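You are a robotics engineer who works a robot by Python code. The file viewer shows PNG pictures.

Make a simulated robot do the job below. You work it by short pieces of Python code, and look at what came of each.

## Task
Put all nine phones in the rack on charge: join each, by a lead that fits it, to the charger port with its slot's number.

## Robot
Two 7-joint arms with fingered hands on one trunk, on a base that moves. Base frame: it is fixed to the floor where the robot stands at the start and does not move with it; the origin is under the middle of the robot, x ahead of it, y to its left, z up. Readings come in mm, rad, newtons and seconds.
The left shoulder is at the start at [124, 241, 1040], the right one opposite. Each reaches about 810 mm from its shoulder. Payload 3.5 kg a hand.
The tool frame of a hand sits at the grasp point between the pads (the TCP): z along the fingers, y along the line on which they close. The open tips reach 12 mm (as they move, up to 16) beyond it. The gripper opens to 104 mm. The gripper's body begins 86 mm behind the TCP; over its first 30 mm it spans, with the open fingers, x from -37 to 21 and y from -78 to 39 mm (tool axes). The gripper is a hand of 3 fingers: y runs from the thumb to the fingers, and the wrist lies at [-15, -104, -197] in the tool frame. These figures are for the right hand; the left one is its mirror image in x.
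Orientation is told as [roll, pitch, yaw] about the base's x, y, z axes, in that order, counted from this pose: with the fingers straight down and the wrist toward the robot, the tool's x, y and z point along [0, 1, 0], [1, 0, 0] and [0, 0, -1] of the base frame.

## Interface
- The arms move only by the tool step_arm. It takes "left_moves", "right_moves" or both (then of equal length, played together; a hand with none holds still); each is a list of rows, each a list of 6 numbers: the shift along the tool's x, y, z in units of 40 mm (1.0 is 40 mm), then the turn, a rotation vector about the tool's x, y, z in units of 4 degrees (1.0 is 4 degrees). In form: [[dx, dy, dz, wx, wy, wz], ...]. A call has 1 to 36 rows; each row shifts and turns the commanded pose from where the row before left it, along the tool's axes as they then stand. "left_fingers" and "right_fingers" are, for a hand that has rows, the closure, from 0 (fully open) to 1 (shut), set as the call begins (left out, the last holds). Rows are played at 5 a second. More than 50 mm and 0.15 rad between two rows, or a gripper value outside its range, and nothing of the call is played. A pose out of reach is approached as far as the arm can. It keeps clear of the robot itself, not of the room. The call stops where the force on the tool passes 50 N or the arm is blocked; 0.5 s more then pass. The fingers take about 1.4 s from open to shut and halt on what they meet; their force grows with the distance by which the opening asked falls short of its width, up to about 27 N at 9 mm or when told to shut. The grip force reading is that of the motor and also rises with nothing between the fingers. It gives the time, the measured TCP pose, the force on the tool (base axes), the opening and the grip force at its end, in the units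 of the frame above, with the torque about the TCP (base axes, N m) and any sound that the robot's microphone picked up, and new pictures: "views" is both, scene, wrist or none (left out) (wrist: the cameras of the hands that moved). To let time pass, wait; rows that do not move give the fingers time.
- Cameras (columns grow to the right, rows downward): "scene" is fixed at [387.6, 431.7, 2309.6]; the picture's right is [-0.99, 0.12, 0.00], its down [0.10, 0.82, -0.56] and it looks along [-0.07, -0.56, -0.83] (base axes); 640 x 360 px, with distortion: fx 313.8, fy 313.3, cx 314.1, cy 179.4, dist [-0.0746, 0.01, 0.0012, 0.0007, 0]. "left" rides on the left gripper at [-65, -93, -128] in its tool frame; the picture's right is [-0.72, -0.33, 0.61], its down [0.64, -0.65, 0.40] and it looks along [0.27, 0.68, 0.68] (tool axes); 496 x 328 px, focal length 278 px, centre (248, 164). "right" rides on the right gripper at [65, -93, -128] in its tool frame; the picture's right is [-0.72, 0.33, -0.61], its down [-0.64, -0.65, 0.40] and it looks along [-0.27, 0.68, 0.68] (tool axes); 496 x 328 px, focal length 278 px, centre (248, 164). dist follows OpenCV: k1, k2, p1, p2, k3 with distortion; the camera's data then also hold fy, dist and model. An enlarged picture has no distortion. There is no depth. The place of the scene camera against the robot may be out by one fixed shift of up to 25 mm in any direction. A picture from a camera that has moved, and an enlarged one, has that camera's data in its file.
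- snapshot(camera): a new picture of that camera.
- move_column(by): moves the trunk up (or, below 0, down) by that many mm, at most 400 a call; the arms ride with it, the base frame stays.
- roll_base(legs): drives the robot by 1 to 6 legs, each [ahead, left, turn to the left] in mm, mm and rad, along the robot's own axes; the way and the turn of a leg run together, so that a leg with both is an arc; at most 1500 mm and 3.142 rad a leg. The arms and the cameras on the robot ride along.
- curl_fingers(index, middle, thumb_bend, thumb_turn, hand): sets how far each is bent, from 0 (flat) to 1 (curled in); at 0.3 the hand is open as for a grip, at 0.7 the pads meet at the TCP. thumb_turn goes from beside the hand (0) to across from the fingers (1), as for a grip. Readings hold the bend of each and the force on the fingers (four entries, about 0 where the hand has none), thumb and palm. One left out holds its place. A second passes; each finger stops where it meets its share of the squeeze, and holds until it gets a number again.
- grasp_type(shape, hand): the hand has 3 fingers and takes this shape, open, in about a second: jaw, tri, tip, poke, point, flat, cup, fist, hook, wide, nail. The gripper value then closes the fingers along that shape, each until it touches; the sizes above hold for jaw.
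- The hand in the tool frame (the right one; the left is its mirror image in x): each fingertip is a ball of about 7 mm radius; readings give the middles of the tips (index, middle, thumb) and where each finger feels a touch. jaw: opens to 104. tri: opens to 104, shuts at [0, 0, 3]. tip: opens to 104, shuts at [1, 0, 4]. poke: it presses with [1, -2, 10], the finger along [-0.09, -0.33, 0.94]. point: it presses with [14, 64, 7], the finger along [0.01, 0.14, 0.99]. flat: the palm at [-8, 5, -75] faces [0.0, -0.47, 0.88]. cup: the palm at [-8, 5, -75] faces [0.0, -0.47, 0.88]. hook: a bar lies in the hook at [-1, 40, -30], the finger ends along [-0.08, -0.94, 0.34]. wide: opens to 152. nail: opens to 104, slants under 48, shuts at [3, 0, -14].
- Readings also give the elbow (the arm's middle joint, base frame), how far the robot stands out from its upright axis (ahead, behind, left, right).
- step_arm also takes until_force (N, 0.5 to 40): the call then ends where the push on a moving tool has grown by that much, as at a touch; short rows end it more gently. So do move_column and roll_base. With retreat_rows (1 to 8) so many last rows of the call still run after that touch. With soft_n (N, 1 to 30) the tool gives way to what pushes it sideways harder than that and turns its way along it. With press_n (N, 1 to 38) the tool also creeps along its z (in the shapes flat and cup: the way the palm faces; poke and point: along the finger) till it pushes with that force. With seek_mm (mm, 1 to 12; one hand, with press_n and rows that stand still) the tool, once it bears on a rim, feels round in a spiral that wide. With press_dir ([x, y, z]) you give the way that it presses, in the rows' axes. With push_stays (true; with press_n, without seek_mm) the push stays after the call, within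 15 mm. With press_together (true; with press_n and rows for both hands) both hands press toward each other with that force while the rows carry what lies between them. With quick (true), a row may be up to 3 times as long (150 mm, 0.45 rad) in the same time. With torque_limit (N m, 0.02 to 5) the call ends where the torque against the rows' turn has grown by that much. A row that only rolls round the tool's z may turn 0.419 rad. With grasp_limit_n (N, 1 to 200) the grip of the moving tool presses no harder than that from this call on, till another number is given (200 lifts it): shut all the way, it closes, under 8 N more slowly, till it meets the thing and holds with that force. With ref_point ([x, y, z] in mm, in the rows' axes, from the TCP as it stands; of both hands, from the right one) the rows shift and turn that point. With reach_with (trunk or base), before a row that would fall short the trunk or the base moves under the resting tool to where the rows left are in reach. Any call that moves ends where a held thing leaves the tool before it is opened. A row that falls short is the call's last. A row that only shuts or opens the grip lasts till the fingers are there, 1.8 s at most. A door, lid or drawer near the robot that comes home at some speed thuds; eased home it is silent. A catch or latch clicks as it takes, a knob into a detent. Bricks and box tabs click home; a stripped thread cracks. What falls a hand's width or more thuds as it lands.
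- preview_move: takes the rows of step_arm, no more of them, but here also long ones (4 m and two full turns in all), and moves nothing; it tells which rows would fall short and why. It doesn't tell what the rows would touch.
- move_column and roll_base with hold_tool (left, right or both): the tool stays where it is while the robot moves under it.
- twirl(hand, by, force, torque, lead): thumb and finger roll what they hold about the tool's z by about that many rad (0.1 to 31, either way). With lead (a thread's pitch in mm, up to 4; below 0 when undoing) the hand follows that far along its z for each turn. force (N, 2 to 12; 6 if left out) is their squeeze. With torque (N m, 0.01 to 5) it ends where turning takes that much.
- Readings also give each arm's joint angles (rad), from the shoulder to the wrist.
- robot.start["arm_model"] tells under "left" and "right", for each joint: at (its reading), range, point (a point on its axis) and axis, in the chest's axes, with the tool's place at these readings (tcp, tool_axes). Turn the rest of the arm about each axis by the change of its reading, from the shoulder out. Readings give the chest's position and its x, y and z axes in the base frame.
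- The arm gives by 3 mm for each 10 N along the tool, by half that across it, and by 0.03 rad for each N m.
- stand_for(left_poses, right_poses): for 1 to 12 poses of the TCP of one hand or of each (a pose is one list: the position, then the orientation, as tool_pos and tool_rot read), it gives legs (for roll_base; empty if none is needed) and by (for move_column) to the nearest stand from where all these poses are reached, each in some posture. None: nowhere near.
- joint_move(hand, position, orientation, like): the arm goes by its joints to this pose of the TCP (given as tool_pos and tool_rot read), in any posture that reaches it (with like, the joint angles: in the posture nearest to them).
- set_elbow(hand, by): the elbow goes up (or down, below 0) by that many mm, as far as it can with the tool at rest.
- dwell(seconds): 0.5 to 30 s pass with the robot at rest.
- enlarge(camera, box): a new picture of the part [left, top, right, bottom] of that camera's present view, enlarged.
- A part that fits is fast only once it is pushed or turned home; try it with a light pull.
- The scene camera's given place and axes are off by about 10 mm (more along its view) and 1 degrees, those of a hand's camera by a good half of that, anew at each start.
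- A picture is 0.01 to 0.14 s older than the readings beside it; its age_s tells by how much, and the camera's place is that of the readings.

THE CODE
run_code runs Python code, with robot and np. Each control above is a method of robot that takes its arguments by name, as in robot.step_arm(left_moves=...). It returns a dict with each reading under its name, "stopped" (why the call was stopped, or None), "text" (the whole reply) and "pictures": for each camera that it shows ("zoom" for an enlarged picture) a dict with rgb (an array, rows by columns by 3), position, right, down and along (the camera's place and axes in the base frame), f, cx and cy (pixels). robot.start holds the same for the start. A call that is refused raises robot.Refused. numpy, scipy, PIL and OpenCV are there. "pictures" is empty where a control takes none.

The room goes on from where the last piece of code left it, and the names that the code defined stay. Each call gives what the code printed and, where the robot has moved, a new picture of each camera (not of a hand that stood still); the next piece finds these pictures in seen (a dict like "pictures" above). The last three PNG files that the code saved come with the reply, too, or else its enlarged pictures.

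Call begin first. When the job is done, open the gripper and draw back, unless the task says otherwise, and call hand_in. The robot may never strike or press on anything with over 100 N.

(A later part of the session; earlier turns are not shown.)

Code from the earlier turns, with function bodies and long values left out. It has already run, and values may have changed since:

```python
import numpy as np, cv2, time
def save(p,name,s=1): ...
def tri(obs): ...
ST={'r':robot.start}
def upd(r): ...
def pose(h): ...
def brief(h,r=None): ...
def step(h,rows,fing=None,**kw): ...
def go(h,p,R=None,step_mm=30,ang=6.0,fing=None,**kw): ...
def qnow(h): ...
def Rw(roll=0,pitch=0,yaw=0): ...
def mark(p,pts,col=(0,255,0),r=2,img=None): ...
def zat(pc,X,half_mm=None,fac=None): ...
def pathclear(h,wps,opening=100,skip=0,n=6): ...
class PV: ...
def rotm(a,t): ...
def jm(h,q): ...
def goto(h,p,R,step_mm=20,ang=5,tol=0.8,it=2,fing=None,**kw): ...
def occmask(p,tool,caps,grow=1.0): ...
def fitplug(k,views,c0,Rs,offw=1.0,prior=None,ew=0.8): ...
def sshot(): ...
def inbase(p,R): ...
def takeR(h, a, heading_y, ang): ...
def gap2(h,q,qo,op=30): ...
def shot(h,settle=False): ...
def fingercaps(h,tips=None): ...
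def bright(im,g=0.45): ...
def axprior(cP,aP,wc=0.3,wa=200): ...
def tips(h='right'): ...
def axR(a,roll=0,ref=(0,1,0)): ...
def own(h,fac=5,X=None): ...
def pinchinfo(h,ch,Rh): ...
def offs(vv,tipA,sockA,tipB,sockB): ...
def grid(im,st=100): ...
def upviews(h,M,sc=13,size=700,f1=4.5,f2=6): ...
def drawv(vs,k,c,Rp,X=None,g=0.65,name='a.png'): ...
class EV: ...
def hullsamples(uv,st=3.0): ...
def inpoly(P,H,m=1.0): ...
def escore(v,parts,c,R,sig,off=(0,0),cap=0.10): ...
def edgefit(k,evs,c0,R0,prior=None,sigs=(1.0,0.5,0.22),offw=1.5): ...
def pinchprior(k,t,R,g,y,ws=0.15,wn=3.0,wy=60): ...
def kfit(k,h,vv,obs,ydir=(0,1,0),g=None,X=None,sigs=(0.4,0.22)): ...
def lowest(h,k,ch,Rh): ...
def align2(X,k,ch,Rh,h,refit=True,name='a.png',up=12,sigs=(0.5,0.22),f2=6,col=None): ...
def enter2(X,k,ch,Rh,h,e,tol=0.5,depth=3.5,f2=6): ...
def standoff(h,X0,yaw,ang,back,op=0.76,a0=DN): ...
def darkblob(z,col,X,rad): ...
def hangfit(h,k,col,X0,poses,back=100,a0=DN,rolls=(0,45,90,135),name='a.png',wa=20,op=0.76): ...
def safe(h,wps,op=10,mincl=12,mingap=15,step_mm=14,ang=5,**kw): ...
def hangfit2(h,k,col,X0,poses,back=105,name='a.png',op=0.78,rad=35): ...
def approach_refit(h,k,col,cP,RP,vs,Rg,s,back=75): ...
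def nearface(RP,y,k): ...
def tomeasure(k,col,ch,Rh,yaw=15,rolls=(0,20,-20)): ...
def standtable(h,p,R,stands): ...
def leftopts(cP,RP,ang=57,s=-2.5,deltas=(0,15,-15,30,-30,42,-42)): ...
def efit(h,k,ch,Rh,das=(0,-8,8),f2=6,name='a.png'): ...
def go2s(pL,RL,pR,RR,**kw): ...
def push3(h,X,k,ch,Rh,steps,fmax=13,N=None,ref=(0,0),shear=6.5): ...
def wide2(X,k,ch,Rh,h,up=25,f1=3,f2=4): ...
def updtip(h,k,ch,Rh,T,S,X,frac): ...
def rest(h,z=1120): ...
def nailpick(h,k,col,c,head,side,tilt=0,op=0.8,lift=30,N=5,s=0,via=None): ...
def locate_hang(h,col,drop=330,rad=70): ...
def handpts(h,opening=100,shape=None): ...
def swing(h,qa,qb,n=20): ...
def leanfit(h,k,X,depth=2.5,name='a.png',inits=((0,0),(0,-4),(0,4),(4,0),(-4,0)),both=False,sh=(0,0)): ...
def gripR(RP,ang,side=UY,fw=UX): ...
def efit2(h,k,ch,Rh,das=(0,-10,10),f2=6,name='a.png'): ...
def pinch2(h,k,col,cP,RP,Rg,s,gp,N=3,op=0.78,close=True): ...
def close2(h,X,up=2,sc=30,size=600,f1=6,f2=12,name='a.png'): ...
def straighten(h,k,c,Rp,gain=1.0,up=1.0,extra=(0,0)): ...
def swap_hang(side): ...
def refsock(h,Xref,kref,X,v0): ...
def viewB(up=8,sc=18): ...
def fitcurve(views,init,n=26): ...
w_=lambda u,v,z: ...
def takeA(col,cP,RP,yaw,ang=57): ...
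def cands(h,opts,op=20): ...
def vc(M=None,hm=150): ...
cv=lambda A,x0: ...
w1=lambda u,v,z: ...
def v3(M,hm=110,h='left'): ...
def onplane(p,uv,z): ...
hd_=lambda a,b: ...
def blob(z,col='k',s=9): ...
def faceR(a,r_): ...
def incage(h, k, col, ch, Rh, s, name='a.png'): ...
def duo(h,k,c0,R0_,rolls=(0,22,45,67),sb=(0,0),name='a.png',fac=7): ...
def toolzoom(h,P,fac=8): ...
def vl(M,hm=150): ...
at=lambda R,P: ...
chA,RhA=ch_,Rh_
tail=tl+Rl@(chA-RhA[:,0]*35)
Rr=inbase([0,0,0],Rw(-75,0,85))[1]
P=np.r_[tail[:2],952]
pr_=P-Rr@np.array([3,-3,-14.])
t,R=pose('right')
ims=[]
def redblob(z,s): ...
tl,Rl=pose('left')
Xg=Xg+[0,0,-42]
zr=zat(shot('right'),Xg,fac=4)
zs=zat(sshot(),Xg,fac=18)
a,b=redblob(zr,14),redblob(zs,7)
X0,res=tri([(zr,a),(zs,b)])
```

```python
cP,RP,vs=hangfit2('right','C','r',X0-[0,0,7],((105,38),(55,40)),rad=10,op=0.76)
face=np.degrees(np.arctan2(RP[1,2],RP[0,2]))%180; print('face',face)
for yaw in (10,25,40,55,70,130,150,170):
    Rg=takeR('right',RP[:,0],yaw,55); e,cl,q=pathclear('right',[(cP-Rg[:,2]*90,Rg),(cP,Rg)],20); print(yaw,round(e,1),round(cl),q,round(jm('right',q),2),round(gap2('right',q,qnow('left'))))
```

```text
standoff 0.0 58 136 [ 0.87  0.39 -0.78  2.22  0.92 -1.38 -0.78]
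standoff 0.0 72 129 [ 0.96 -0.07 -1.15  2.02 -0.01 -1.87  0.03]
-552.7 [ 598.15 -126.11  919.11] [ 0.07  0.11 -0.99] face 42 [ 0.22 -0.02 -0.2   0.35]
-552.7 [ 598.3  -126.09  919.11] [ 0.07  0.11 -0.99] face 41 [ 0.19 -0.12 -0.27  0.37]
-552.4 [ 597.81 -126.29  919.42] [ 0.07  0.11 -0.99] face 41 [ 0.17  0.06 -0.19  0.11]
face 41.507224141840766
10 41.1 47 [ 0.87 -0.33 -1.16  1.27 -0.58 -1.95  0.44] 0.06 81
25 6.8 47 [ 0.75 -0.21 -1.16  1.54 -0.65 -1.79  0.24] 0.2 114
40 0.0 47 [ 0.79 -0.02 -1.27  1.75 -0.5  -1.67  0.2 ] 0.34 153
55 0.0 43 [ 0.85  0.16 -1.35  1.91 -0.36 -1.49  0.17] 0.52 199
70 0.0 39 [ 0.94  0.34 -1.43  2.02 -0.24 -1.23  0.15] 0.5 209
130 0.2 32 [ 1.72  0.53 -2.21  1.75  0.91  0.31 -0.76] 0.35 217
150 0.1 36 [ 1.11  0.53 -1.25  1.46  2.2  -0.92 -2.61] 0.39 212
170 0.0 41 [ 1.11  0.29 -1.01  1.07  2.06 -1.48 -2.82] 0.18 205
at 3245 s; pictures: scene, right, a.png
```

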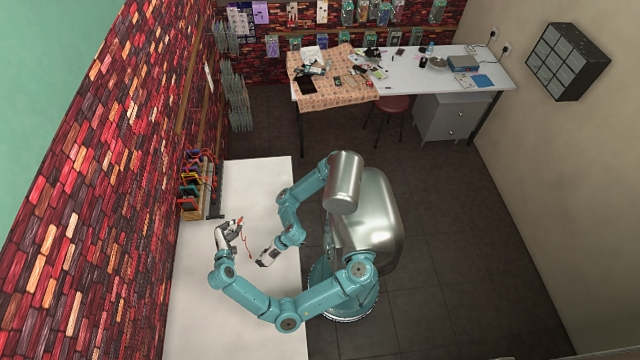

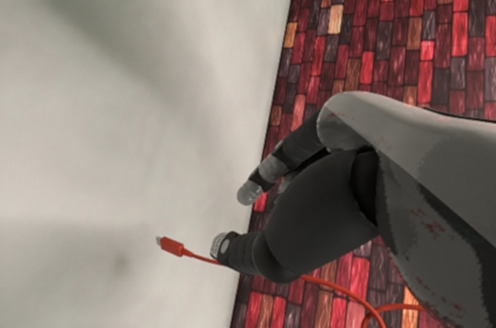

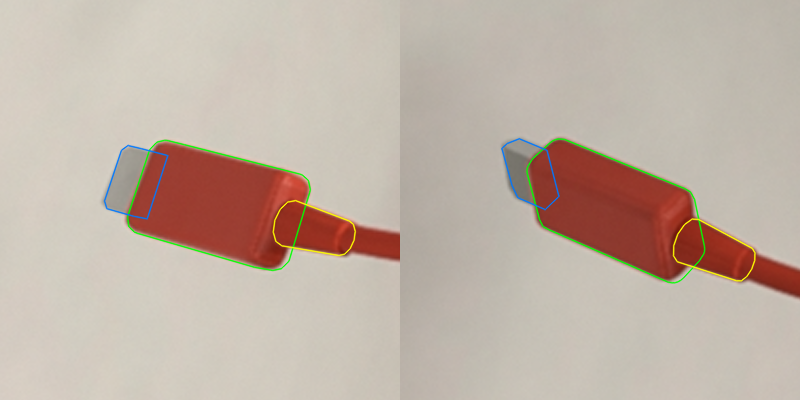

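```python
Rg=takeR('right',RP[:,0],48,55); gp=np.array([0,-1.0,4.3])
cP,RP,vs=approach_refit('right','C','r',cP,RP,vs,Rg,-3.5,back=55); print(qnow('right'))
Rg=takeR('right',RP[:,0],48,55); pg=cP+RP[:,0]*-3.5-Rg@gp; r=go('right',pg-Rg[:,2]*25,Rg,8)
chC,RhC=pinch2('right','C','r',cP,RP,Rg,-3.5,gp,close=False); print(chC,RhC[:,0],tips('right'))
```

```text
refit [-0.15 -0.26 -0.31] [ 0.07  0.11 -0.99] roll change -1 [ 0.63 -0.    0.15  0.14 -0.79  0.33]
[ 1.07 -0.01 -1.51  1.9  -0.23 -1.83  0.36]
tool err [-0.47  0.48  0.32] image off [-0.46  0.06] total [-0.18  0.29  0.62]
[ 2.64 -0.7   6.95] [0.81 0.   0.58] ([[0.3, 19.1, 4.4], [-9.1, -3.4, -47.1], [-0.1, -20.1, 3.2]], 24.7, [0.0, 0.0, 0.1, 0.0, 0.0, 0.0], [[3.1, 1.0, -14.5], None, [3.1, -6.1, -13.5]])
at 3251 s; pictures: scene, right, b.png, a.png
```

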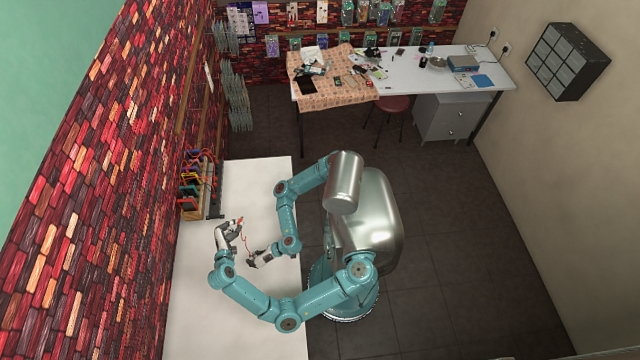

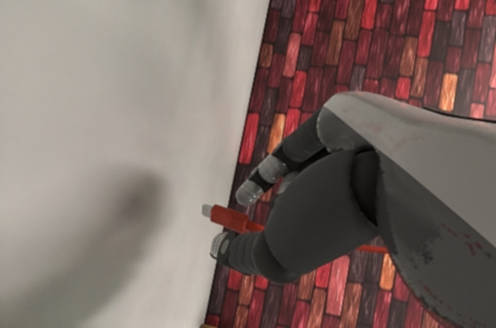

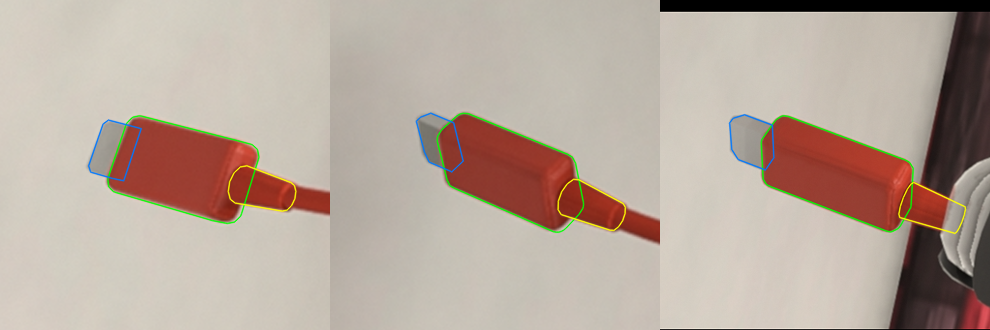

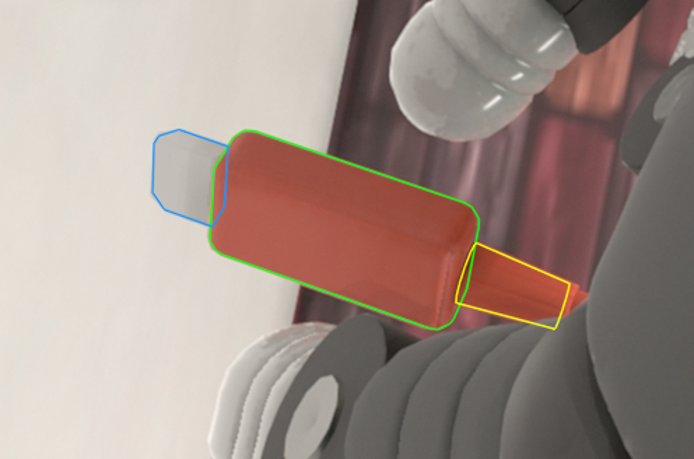

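```python
r=step('right',[[0.0]*6]*5,1.0,grasp_limit_n=3); print(tips('right')); r=step('right',[[0.0]*6]*3,None,grasp_limit_n=5); print(tips('right'))
RhC=axR(RhC[:,0],90,[0,1,0]); print(RhC)
chC,RhC,d,n=incage('right','C','r',chC,RhC,-3.5); print(chC,RhC[:,0]); pinchinfo('right',chC,RhC)
```

```text
([[0.4, 4.7, 4.4], [-9.1, -4.0, -52.2], [-0.1, -11.2, 3.2]], 0.1, [3.4, 0.0, 0.0, 0.0, 3.4, 0.1], [[0.5, 0.0, 4.7], None, [-0.7, -7.6, 2.3]])
([[0.4, 4.7, 4.4], [-9.5, -2.4, -56.7], [-0.3, -9.7, 3.6]], 0.1, [5.4, 0.0, 0.0, 0.0, 5.3, 0.0], [[0.4, 0.3, 4.0], None, [-0.3, -6.9, 3.3]])
[[ 0.81 -0.58  0.  ]
 [ 0.    0.   -1.  ]
 [ 0.58  0.81  0.  ]]
score -19.1 tips [0.4 4.7 4.4] [-0.3 -9.7  3.6] w  axis point - tips: n -5.58 along 0.66 axis [ 0.77 -0.07  0.63] [-0.    0.01]
[ 0.05 -2.76 11.14] [ 0.77 -0.07  0.63]
pinch centre in plug frame [-4.5 -5.5  0.7] pinch line [ 0.01 -0.1  -0.99]
at 3255 s; pictures: scene, right, a.png
```

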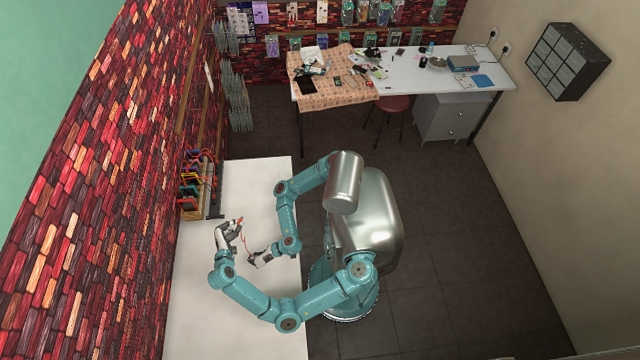

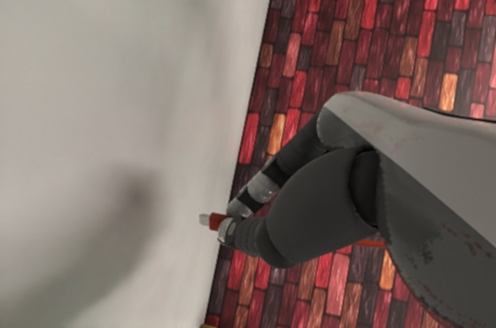

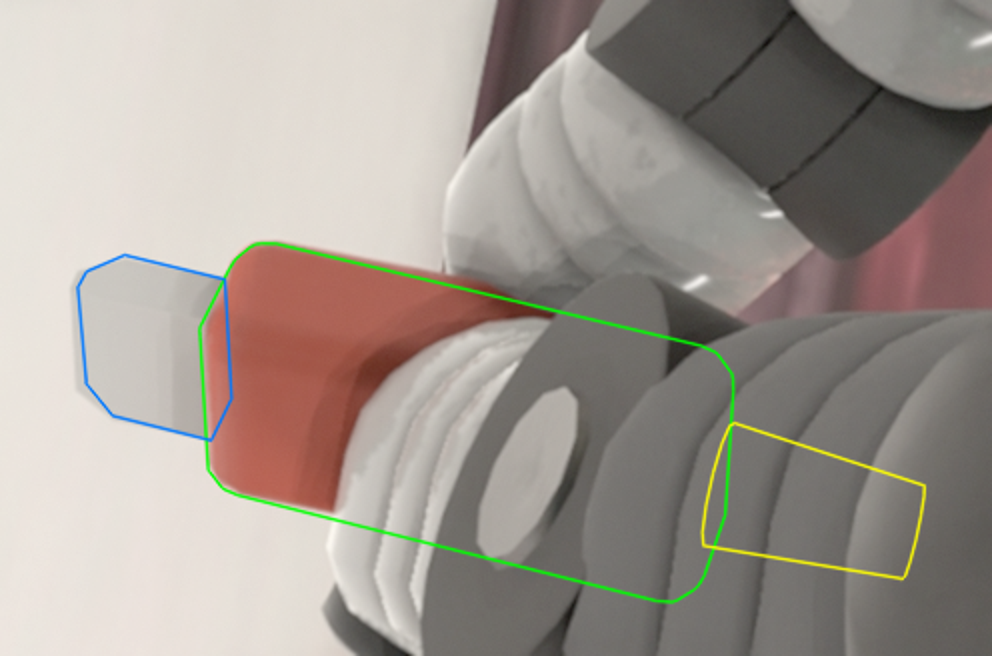

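```python
t,R=pose('right'); f=np.array(ST['r']['right_fingertips']); c=t+R@chC
zs=zat(sshot(),c,fac=26); im=PV(zs,'r').draw('C',c,R@RhC,(0,0)); im=mark(zs,[t+R@f[0],t+R@f[2]],r=6,img=im); save(bright(im,0.7),'a.png',2); print(tips('right'))
```

```text
([[0.4, 4.7, 4.4], [-9.5, -2.4, -56.7], [-0.3, -9.7, 3.6]], 0.1, [5.3, 0.1, 0.1, 0.0, 5.3, 0.0], [[1.3, 0.4, 4.2], None, [-0.4, -7.1, 2.8]])
at 3255 s; pictures: a.png
```

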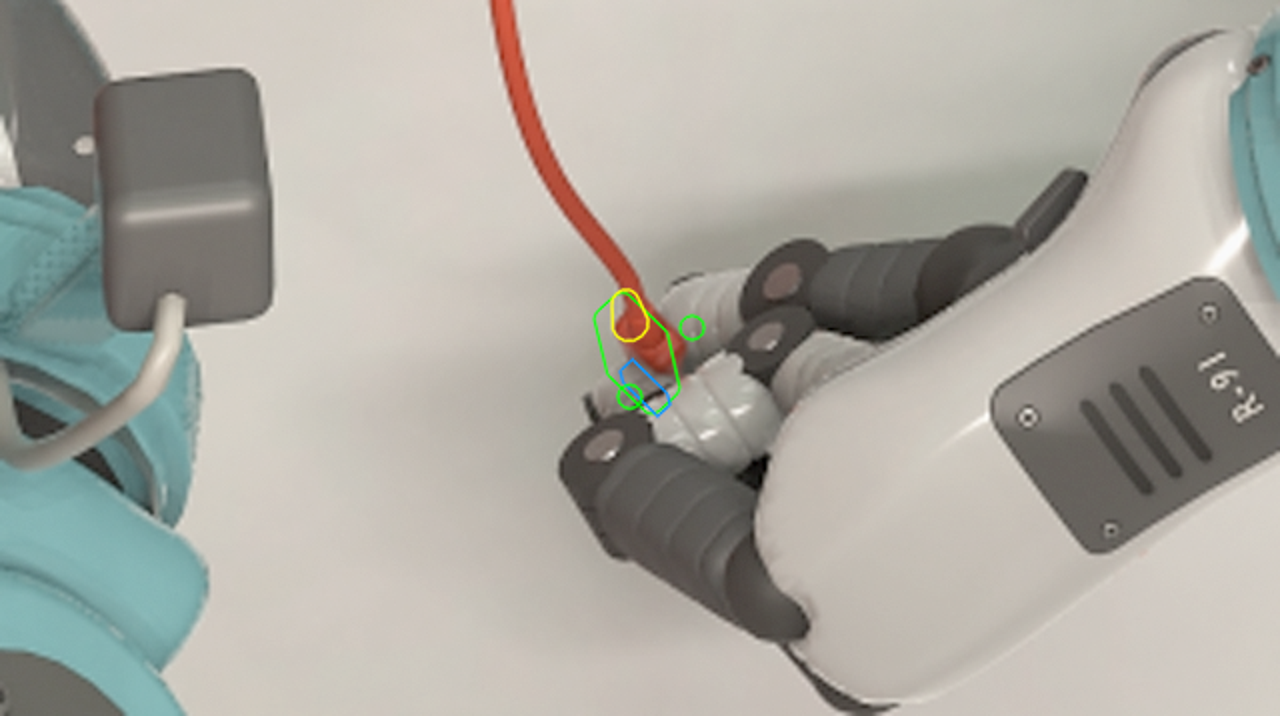

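```python
r=step('right',[[0.0]*6]*4,0.78); upd(robot.dwell(seconds=2.5))
def duo2(h,k,col,c0,R0_,sb=(-0.8,0),name='a.png',rolls=(0,20,-20)):
    pc=shot(h); z=zat(pc,c0,fac=6.5); z['tool']=pc['tool']; zs=zat(sshot(),c0,fac=26); zs['tool']=pc['tool']; zs['position']=np.array(zs['position'])-zs['right']*sb[0]-zs['down']*sb[1]
    vs=[PV(q,col,occmask(q,pc['tool'],fingercaps(h),0.5)) for q in (z,zs)]
    res=fitplug(k,vs,c0,[R0_@rotm([1,0,0],np.radians(r_)) for r_ in rolls],prior=axprior(c0,R0_[:,0],0.02,30)); t,R=pc['tool']
    for s,c,Rp,off in res[:3]: print(round(s,1),'in hand',R.T@(c-t),'axis',R.T@Rp[:,0],'thick',R.T@Rp[:,2],off.ravel())
    s,c,Rp,off=res[0]; save(np.hstack([bright(vs[0].draw(k,c,Rp,off[0]),0.7),bright(vs[1].draw(k,c,Rp,off[1]),0.7)[:328]]),name,1.4); return c,Rp
c2,R2=duo2('right','C','r',cP,RP); print(c2-cP,tips('right')[0])
```

```text
-408.0 in hand [-0.77  2.1  12.07] axis [ 0.77 -0.02  0.64] thick [ 0.41 -0.75 -0.52] [ 0.01 -0.01  0.02  0.05]
-408.0 in hand [-0.79  2.08 12.1 ] axis [ 0.77 -0.01  0.64] thick [ 0.42 -0.75 -0.52] [ 0.01 -0.02  0.    0.  ]
-408.0 in hand [-0.71  2.15 12.09] axis [ 0.77 -0.02  0.64] thick [ 0.42 -0.74 -0.52] [0.03 0.07 0.07 0.12]
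[ 6.41 -2.16 -0.42] [[-0.6, 19.3, 4.6], [-8.1, -4.0, -47.5], [0.7, -19.8, 3.0]]
at 3260 s; pictures: scene, right, a.png
```

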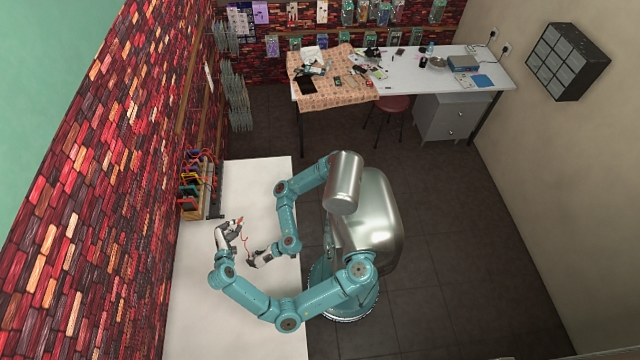

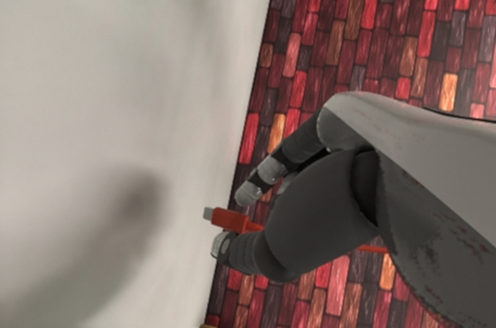

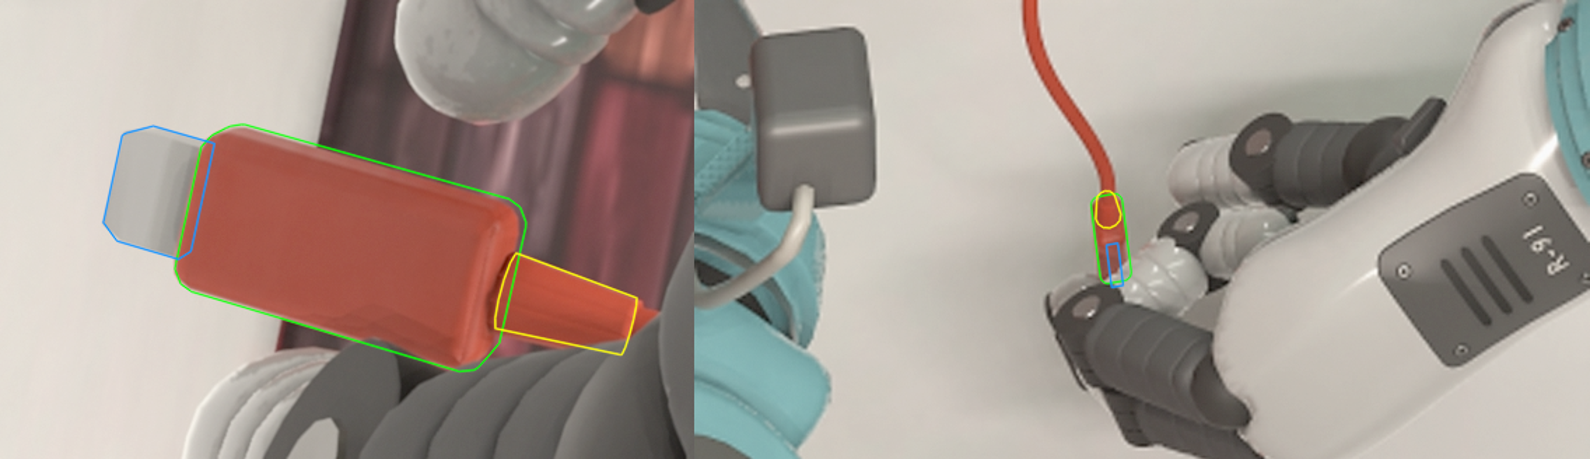

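```python
upd(robot.dwell(seconds=6)); c3,R3_=duo2('right','C','r',c2,R2,rolls=(0,25,-25,50)); print(c3-cP,'face',np.degrees(np.arctan2(R3_[1,2],R3_[0,2]))%180,tips('left'))
```

```text
-424.2 in hand [ 3.01 -1.16  6.45] axis [ 0.82 -0.01  0.57] thick [ 0.07 -0.99 -0.12] [-0.08  0.01 -0.14  0.1 ]
-397.3 in hand [ 2.37 -0.37  7.93] axis [0.8  0.01 0.61] thick [ 0.51 -0.56 -0.66] [-0.03 -0.05  0.11 -0.06]
-396.9 in hand [ 2.51 -0.58  7.5 ] axis [0.8 0.  0.6] thick [ 0.5  -0.55 -0.67] [-0.08 -0.01 -0.07 -0.04]
[-0.81 -0.06 -0.43] face 39.91671208165425 ([[-0.8, 8.6, 4.8], [8.9, -2.0, -59.1], [-1.2, -10.1, 4.8]], 0.0, [6.6, 0.0, 0.0, 0.0, 6.5, 0.1], [[-0.6, 4.5, 5.1], None, [-0.9, -4.4, 4.4]])
at 3267 s; pictures: scene, a.png
```

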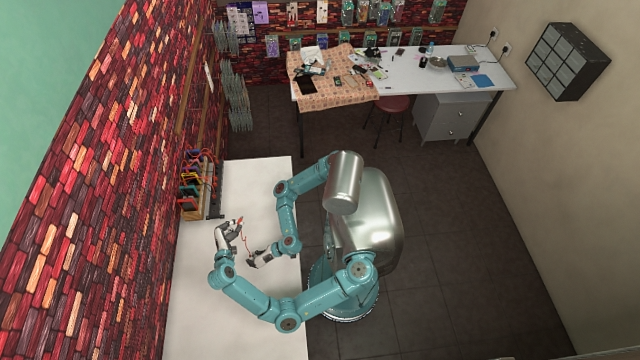

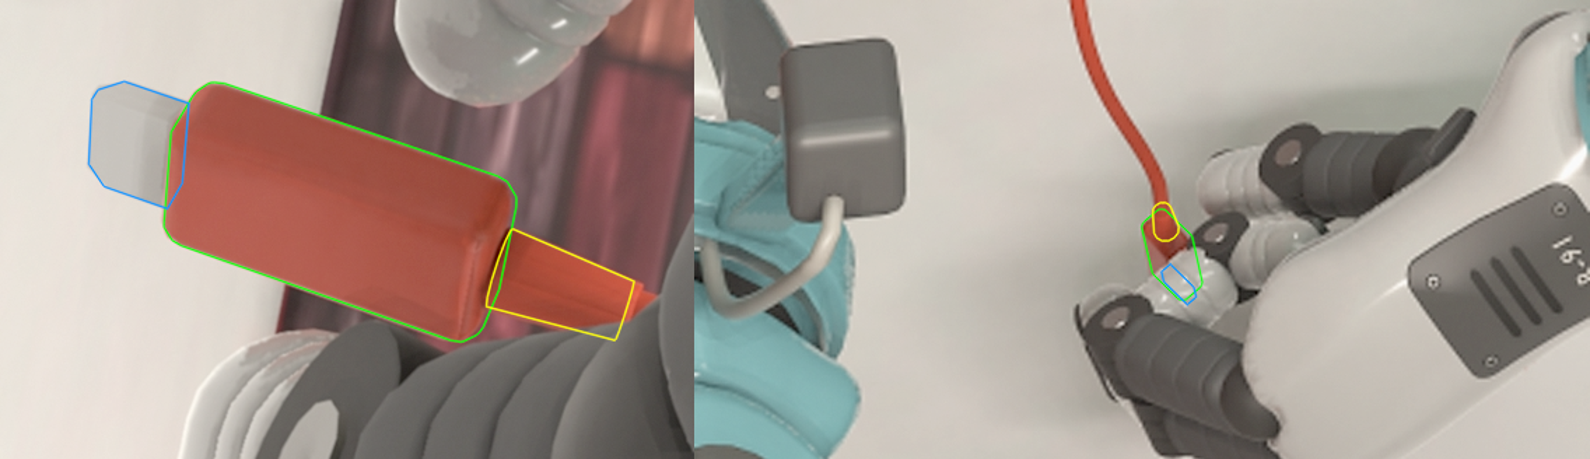

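```python
cP,RP=c3,R3_; Rg=takeR('right',RP[:,0],41,55); gp=np.array([0.3,-1.2,3.9]); pg=cP+RP[:,0]*-3.8-Rg@gp
r=goto('right',pg,Rg,4,ang=3,it=2,tol=0.6); r=step('right',[[0.0]*6]*4,0.875); print(tips('right')[:2]); upd(robot.dwell(seconds=1))
c4,R4=duo2('right','C','r',cP,RP,rolls=(0,)); t,R=pose('right'); ch_,Rh_=R.T@(c4-t),R.T@R4; pinchinfo('right',ch_,Rh_); print(tips('right')[0])
```

```text
([[1.0, 13.5, 4.7], [-7.8, -3.4, -47.4], [-0.6, -15.3, 2.8]], 11.4)
-208.9 in hand [ 4.14 -0.85  4.35] axis [ 0.86 -0.1   0.5 ] thick [-0.33 -0.85  0.42] [-0.04 -0.39  0.16 -0.35]
pinch centre in plug frame [-4.1  0.   1.6] pinch line [-0.01  0.55 -0.83]
[[1.0, 13.5, 4.7], [-7.8, -3.4, -47.4], [-0.6, -15.3, 2.8]]
at 3272 s; pictures: scene, right, a.png
```

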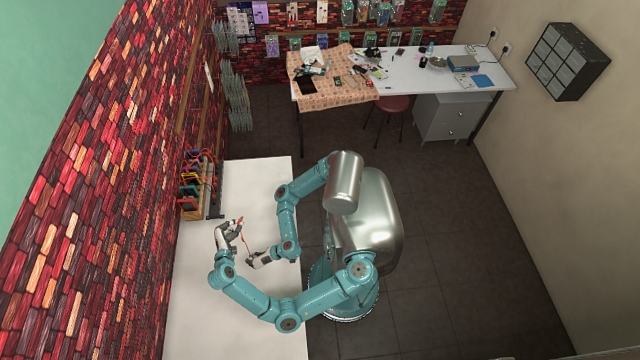

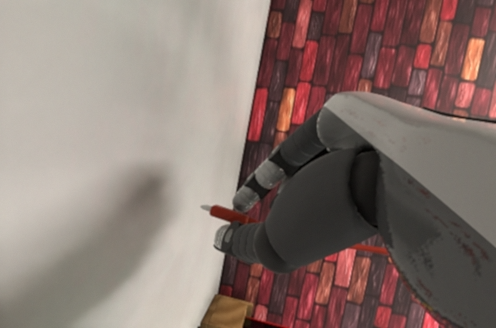

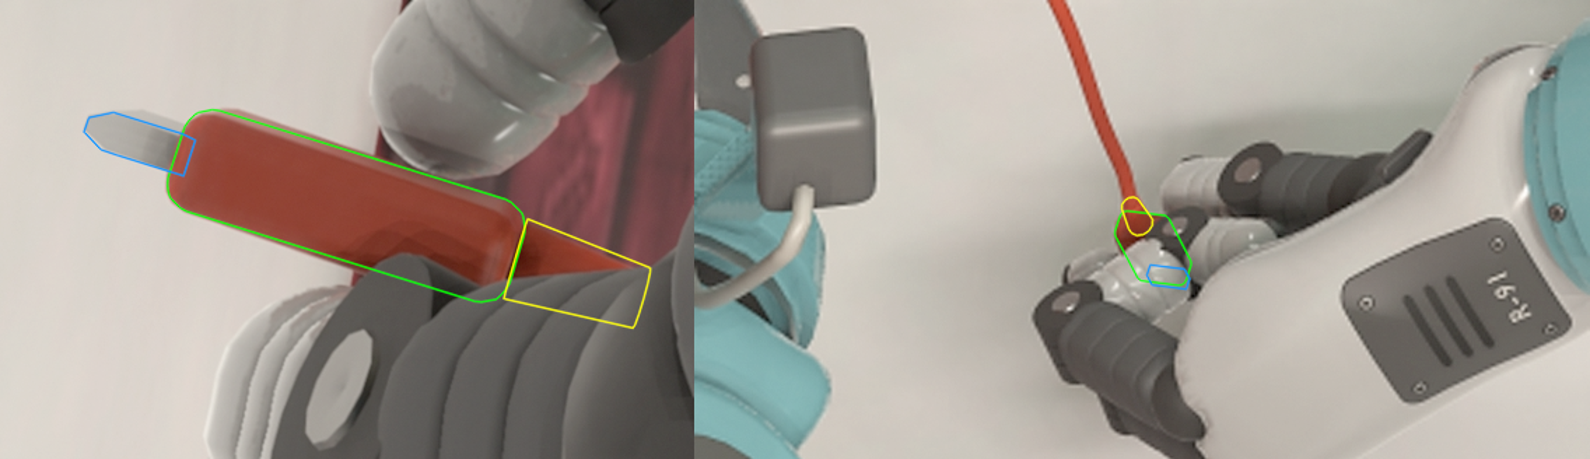

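```python
ims=[]
for i in range(6):
    upd(robot.dwell(seconds=1.5)); ims.append(bright(toolzoom('right',[3,-1,6],6.5),0.7))
save(np.vstack([np.hstack(ims[:3]),np.hstack(ims[3:])]),'a.png',1.0); print(tips('left'),tips('right'))
```

```text
([[-0.8, 8.6, 4.8], [8.9, -2.0, -59.1], [-1.3, -10.4, 3.2]], 0.1, [6.6, 0.0, 0.0, 0.0, 6.7, 0.1], [[-0.2, 3.4, 3.5], None, [-0.5, -4.0, 4.1]]) ([[1.0, 13.5, 4.7], [-7.8, -3.4, -47.4], [-0.6, -15.3, 2.8]], 11.3, [0.0, 0.1, 0.0, 0.1, 0.1, 0.0], [[1.3, 0.4, 4.2], None, [-0.4, -7.1, 2.8]])
at 3281 s; pictures: scene, a.png
```

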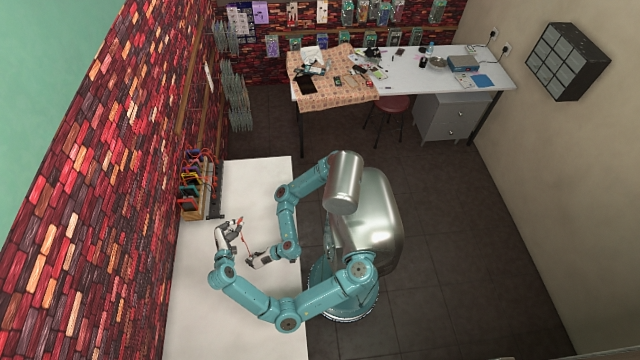

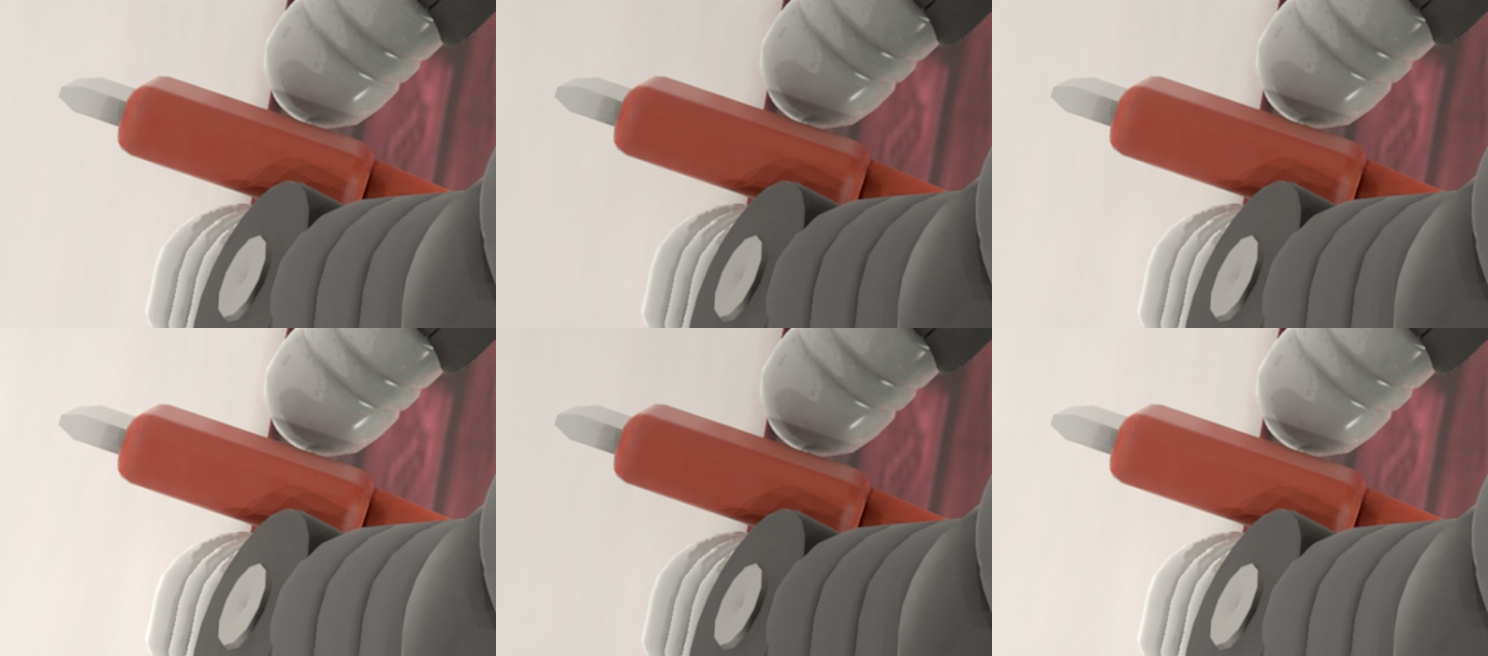

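```python
r=step('right',[[0.0]*6]*2,0.76)
Rg=takeR('right',RP[:,0],80,55); pg=cP+RP[:,0]*-3.8-Rg@gp
r=go('right',pg-Rg[:,2]*25,Rg,5,ang=4); print(qnow('right')); ims=[]
for i in range(5):
    upd(robot.dwell(seconds=2.5)); z=zat(shot('right'),cP,fac=6); ims.append(bright(z['rgb'],0.7))
z=own('left',5); t,R=z['tool']; ims.append(bright(PV(z,'r').draw('A',t+R@chA,R@RhA,(0,0)),0.7))
save(np.vstack([np.hstack(ims[:3]),np.hstack(ims[3:])]),'a.png',1.0); print(tips('left'))
```

```text
[ 1.14  0.44 -1.6   2.14 -0.13 -1.15  0.23]
([[-0.8, 8.6, 4.8], [8.9, -2.0, -59.1], [-0.4, -10.4, 3.7]], 0.8, [6.6, 0.0, 0.1, 0.0, 6.6, 0.0], [[-1.1, 4.2, 4.3], None, [-1.1, -3.9, 4.0]])
at 3297 s; pictures: scene, right, a.png
```

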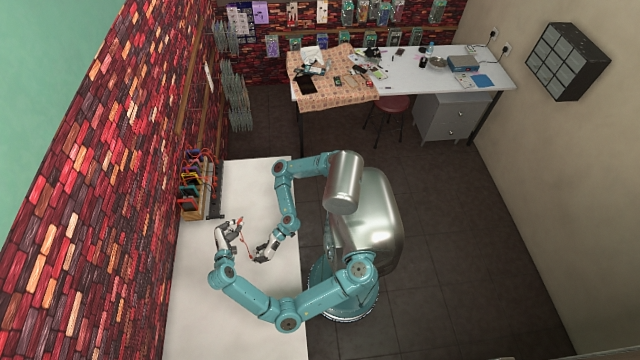

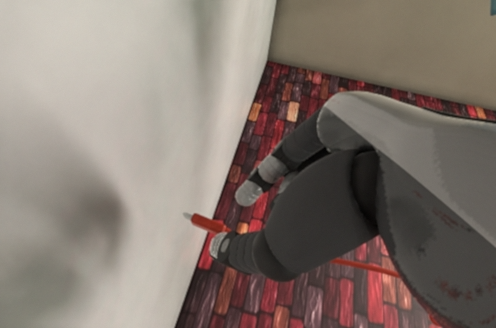

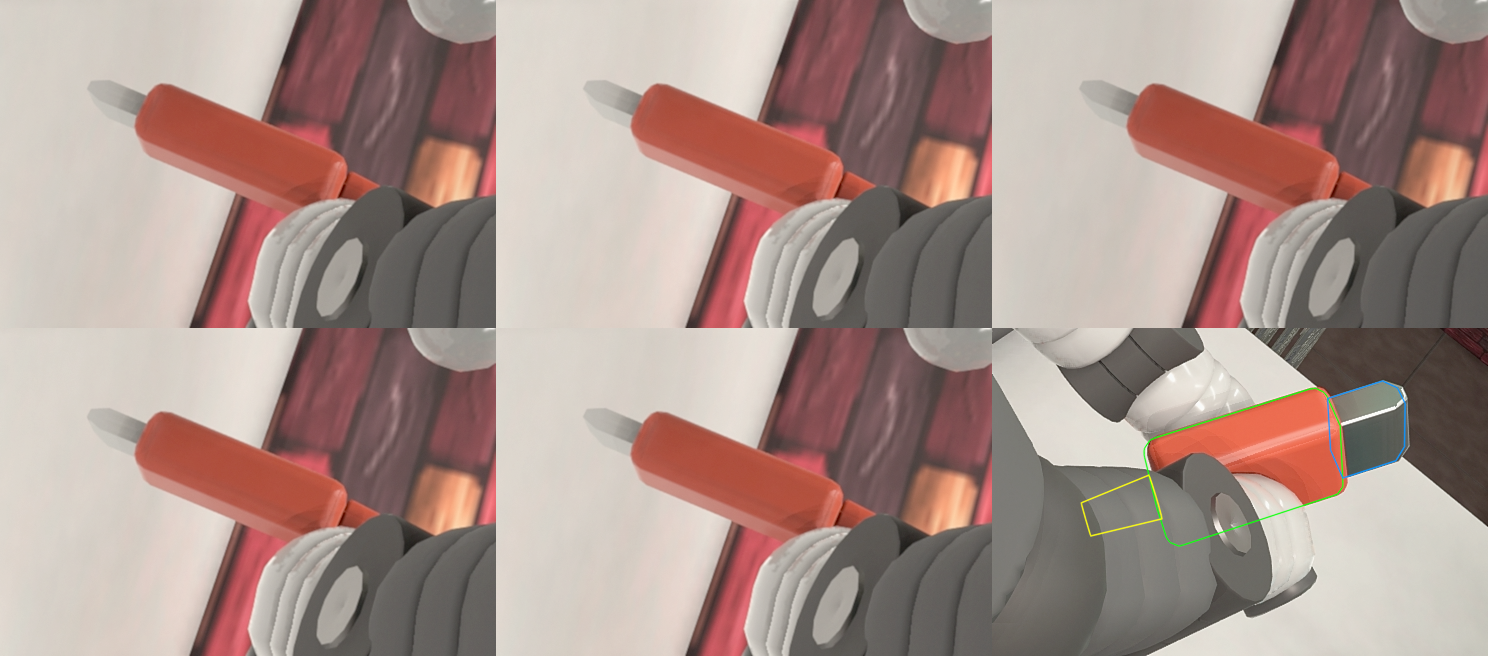

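```python
cP,RP=duo2('right','C','r',cP,faceR(RP[:,0],105),rolls=(0,20,-20),name='b.png'); face=np.degrees(np.arctan2(RP[1,2],RP[0,2]))%180; print(cP,RP[:,0],'face',face)
Rg=takeR('right',RP[:,0],min(face,118),55); pg=cP+RP[:,0]*-3.8-Rg@gp; print(pathclear('right',[(pg-Rg[:,2]*25,Rg),(pg,Rg)],20))
```

```text
-364.1 in hand [ 5.53 -1.34 27.31] axis [ 0.88 -0.02  0.48] thick [ 0.18  0.94 -0.3 ] [0.02 0.04 0.11 0.01]
-364.1 in hand [ 5.52 -1.31 27.29] axis [ 0.88 -0.02  0.48] thick [ 0.18  0.94 -0.3 ] [-0.    0.06  0.11 -0.01]
-356.2 in hand [ 5.49 -1.15 27.1 ] axis [0.89 0.02 0.46] thick [ 0.23  0.84 -0.48] [-0.   -0.02 -0.04 -0.03]
[ 596.21 -125.84  917.54] [-0.06  0.11 -0.99] face 100.65375102665915
(np.float64(0.004778255167128122), np.float64(52.05895120540288), array([ 1.33,  0.61, -1.69,  2.02,  0.17, -0.53,  0.07]))
at 3297 s; pictures: b.png
```

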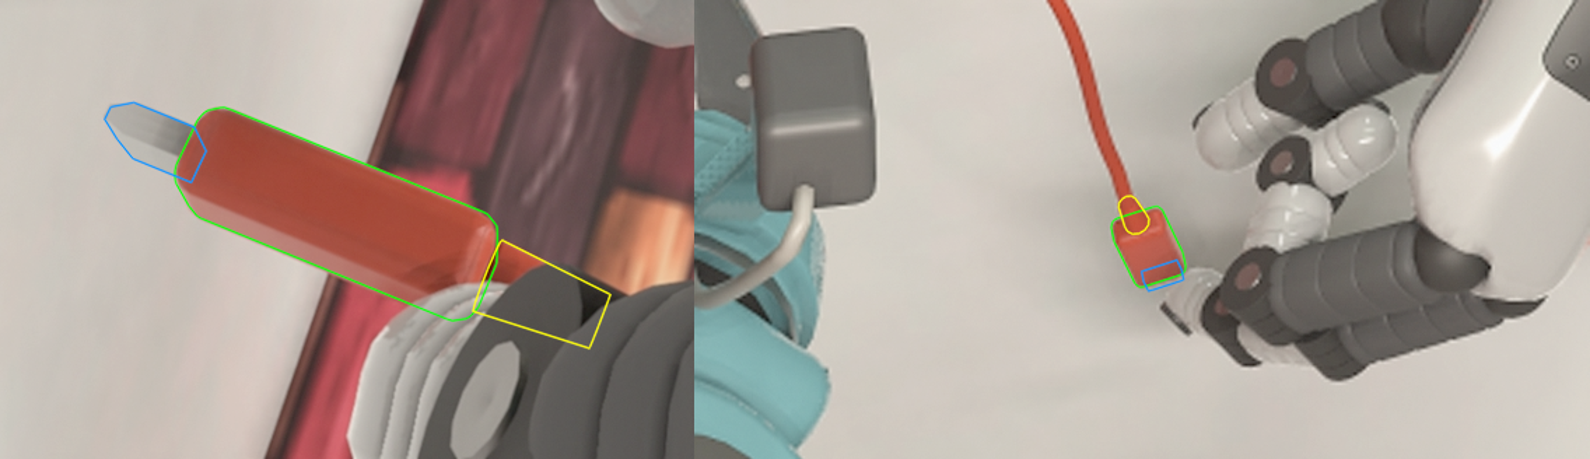

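```python
r=go('right',pg-Rg[:,2]*25,Rg,5,ang=4); r=goto('right',pg,Rg,6,it=2,tol=0.6); upd(robot.dwell(seconds=0.5))
c4,R4=duo2('right','C','r',cP,RP,rolls=(0,),name='b.png'); t,R=pose('right'); ch_,Rh_=R.T@(c4-t),R.T@R4; pinchinfo('right',ch_,Rh_)
r=step('right',[[0.0]*6]*4,0.875); print(tips('right')[:2]); upd(robot.dwell(seconds=0.5))
c4,R4=duo2('right','C','r',c4,R4,rolls=(0,)); t,R=pose('right'); ch_,Rh_=R.T@(c4-t),R.T@R4; pinchinfo('right',ch_,Rh_); print(tips('right')[0])
```

```text
-500.5 in hand [ 3.86 -1.66  4.34] axis [ 0.82 -0.    0.57] thick [ 0.02  1.   -0.02] [-0.05 -0.05 -0.05 -0.02]
pinch centre in plug frame [-3.2 -1.4  0.3] pinch line [-0.01 -0.03  1.  ]
([[-0.4, 13.5, 3.7], [-9.1, -3.6, -46.7], [0.4, -15.3, 2.9]], 11.8)
-368.1 in hand [ 3.78 -2.05  4.24] axis [ 0.83 -0.01  0.56] thick [ 0.02  1.   -0.02] [-0.03 -0.28 -0.16 -0.27]
pinch centre in plug frame [-3.4 -1.3  0.6] pinch line [-0.02 -0.07  1.  ]
[[-0.4, 13.5, 3.7], [-9.1, -3.6, -46.7], [0.4, -15.3, 2.9]]
at 3303 s; pictures: scene, right, b.png, a.png
```

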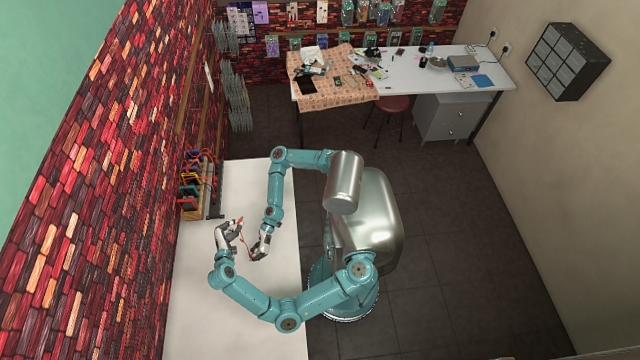

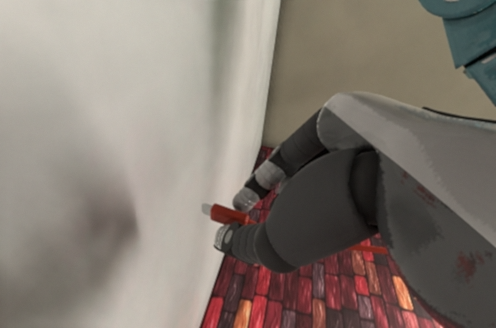

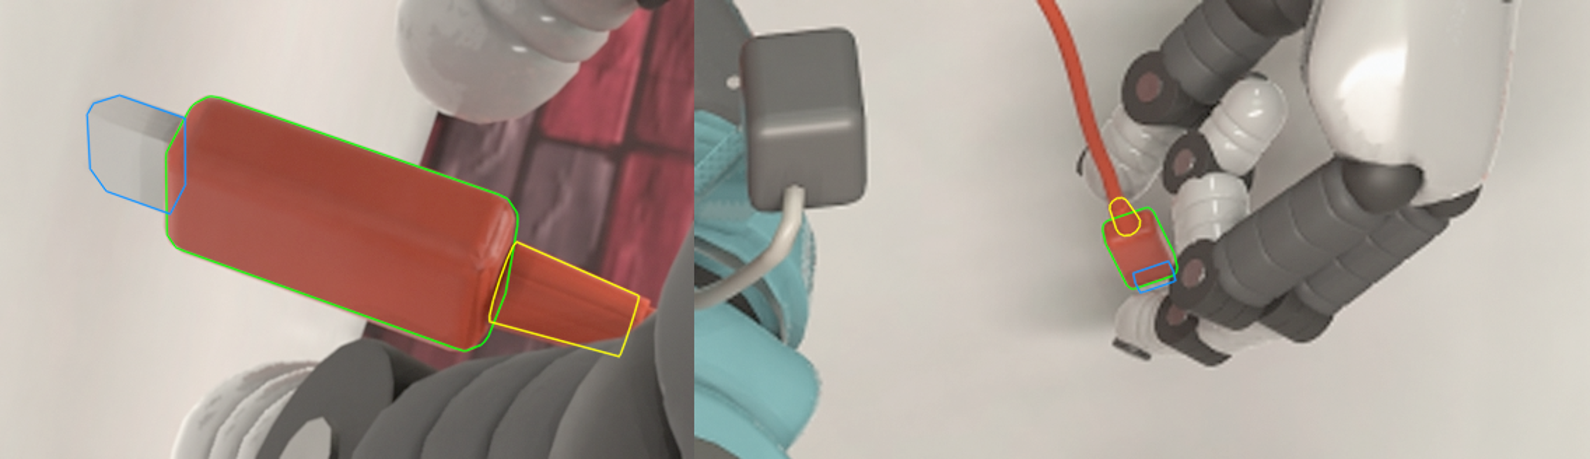

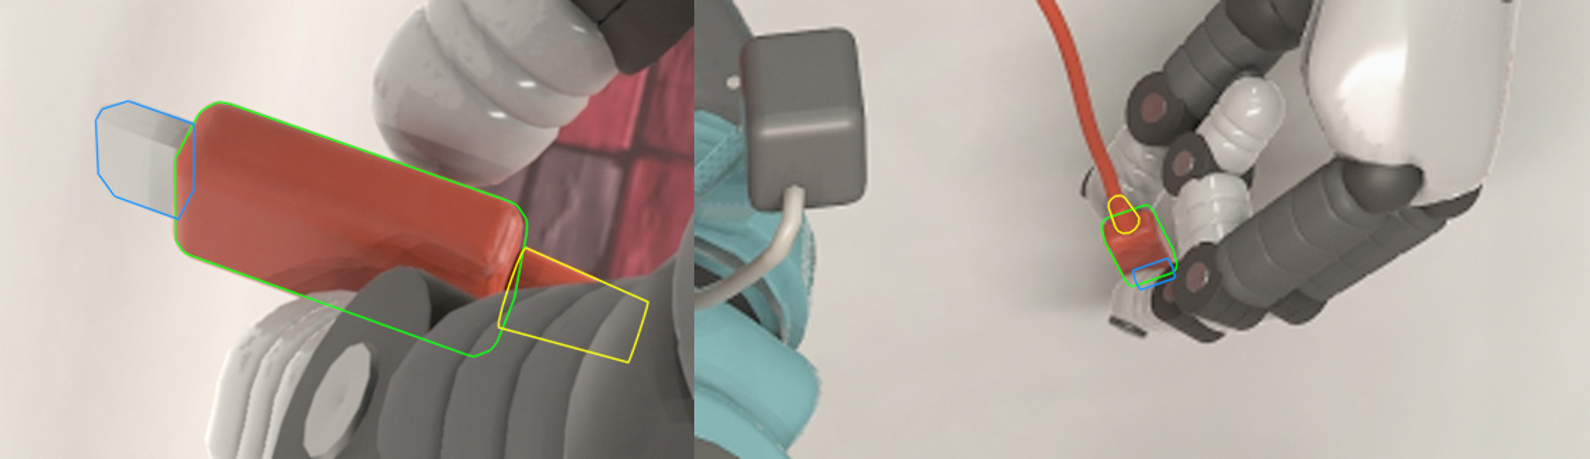

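```python
r=step('right',[[0.0]*6]*4,1.0,grasp_limit_n=3); print(tips('right')); r=step('right',[[0.0]*6]*3,None,grasp_limit_n=5); print(tips('right'))
c4,R4=duo2('right','C','r',c4,R4,rolls=(0,)); t,R=pose('right'); chC,RhC=R.T@(c4-t),R.T@R4; pinchinfo('right',chC,RhC)
```

```text
([[1.9, 8.6, 2.6], [-8.8, -3.8, -51.6], [0.1, -11.0, 2.5]], 1.8, [3.0, 0.0, 0.0, 0.0, 3.0, 0.0], [[1.4, 2.7, 3.3], None, [1.1, -3.9, 2.6]])
([[1.7, 8.0, 5.6], [-8.8, -2.5, -55.8], [0.1, -11.0, 2.5]], 1.5, [4.8, 0.1, 0.0, 0.0, 4.7, 0.0], [[0.8, 3.3, 4.0], None, [-0.4, -4.3, 2.8]])
-245.1 in hand [ 4.12 -1.27  4.25] axis [ 0.8  -0.05  0.6 ] thick [0.04 1.   0.03] [-0.09 -0.35 -0.29 -0.2 ]
pinch centre in plug frame [-2.3 -1.7 -0.8] pinch line [ 0.12 -0.08  0.99]
at 3305 s; pictures: scene, right, a.png
```

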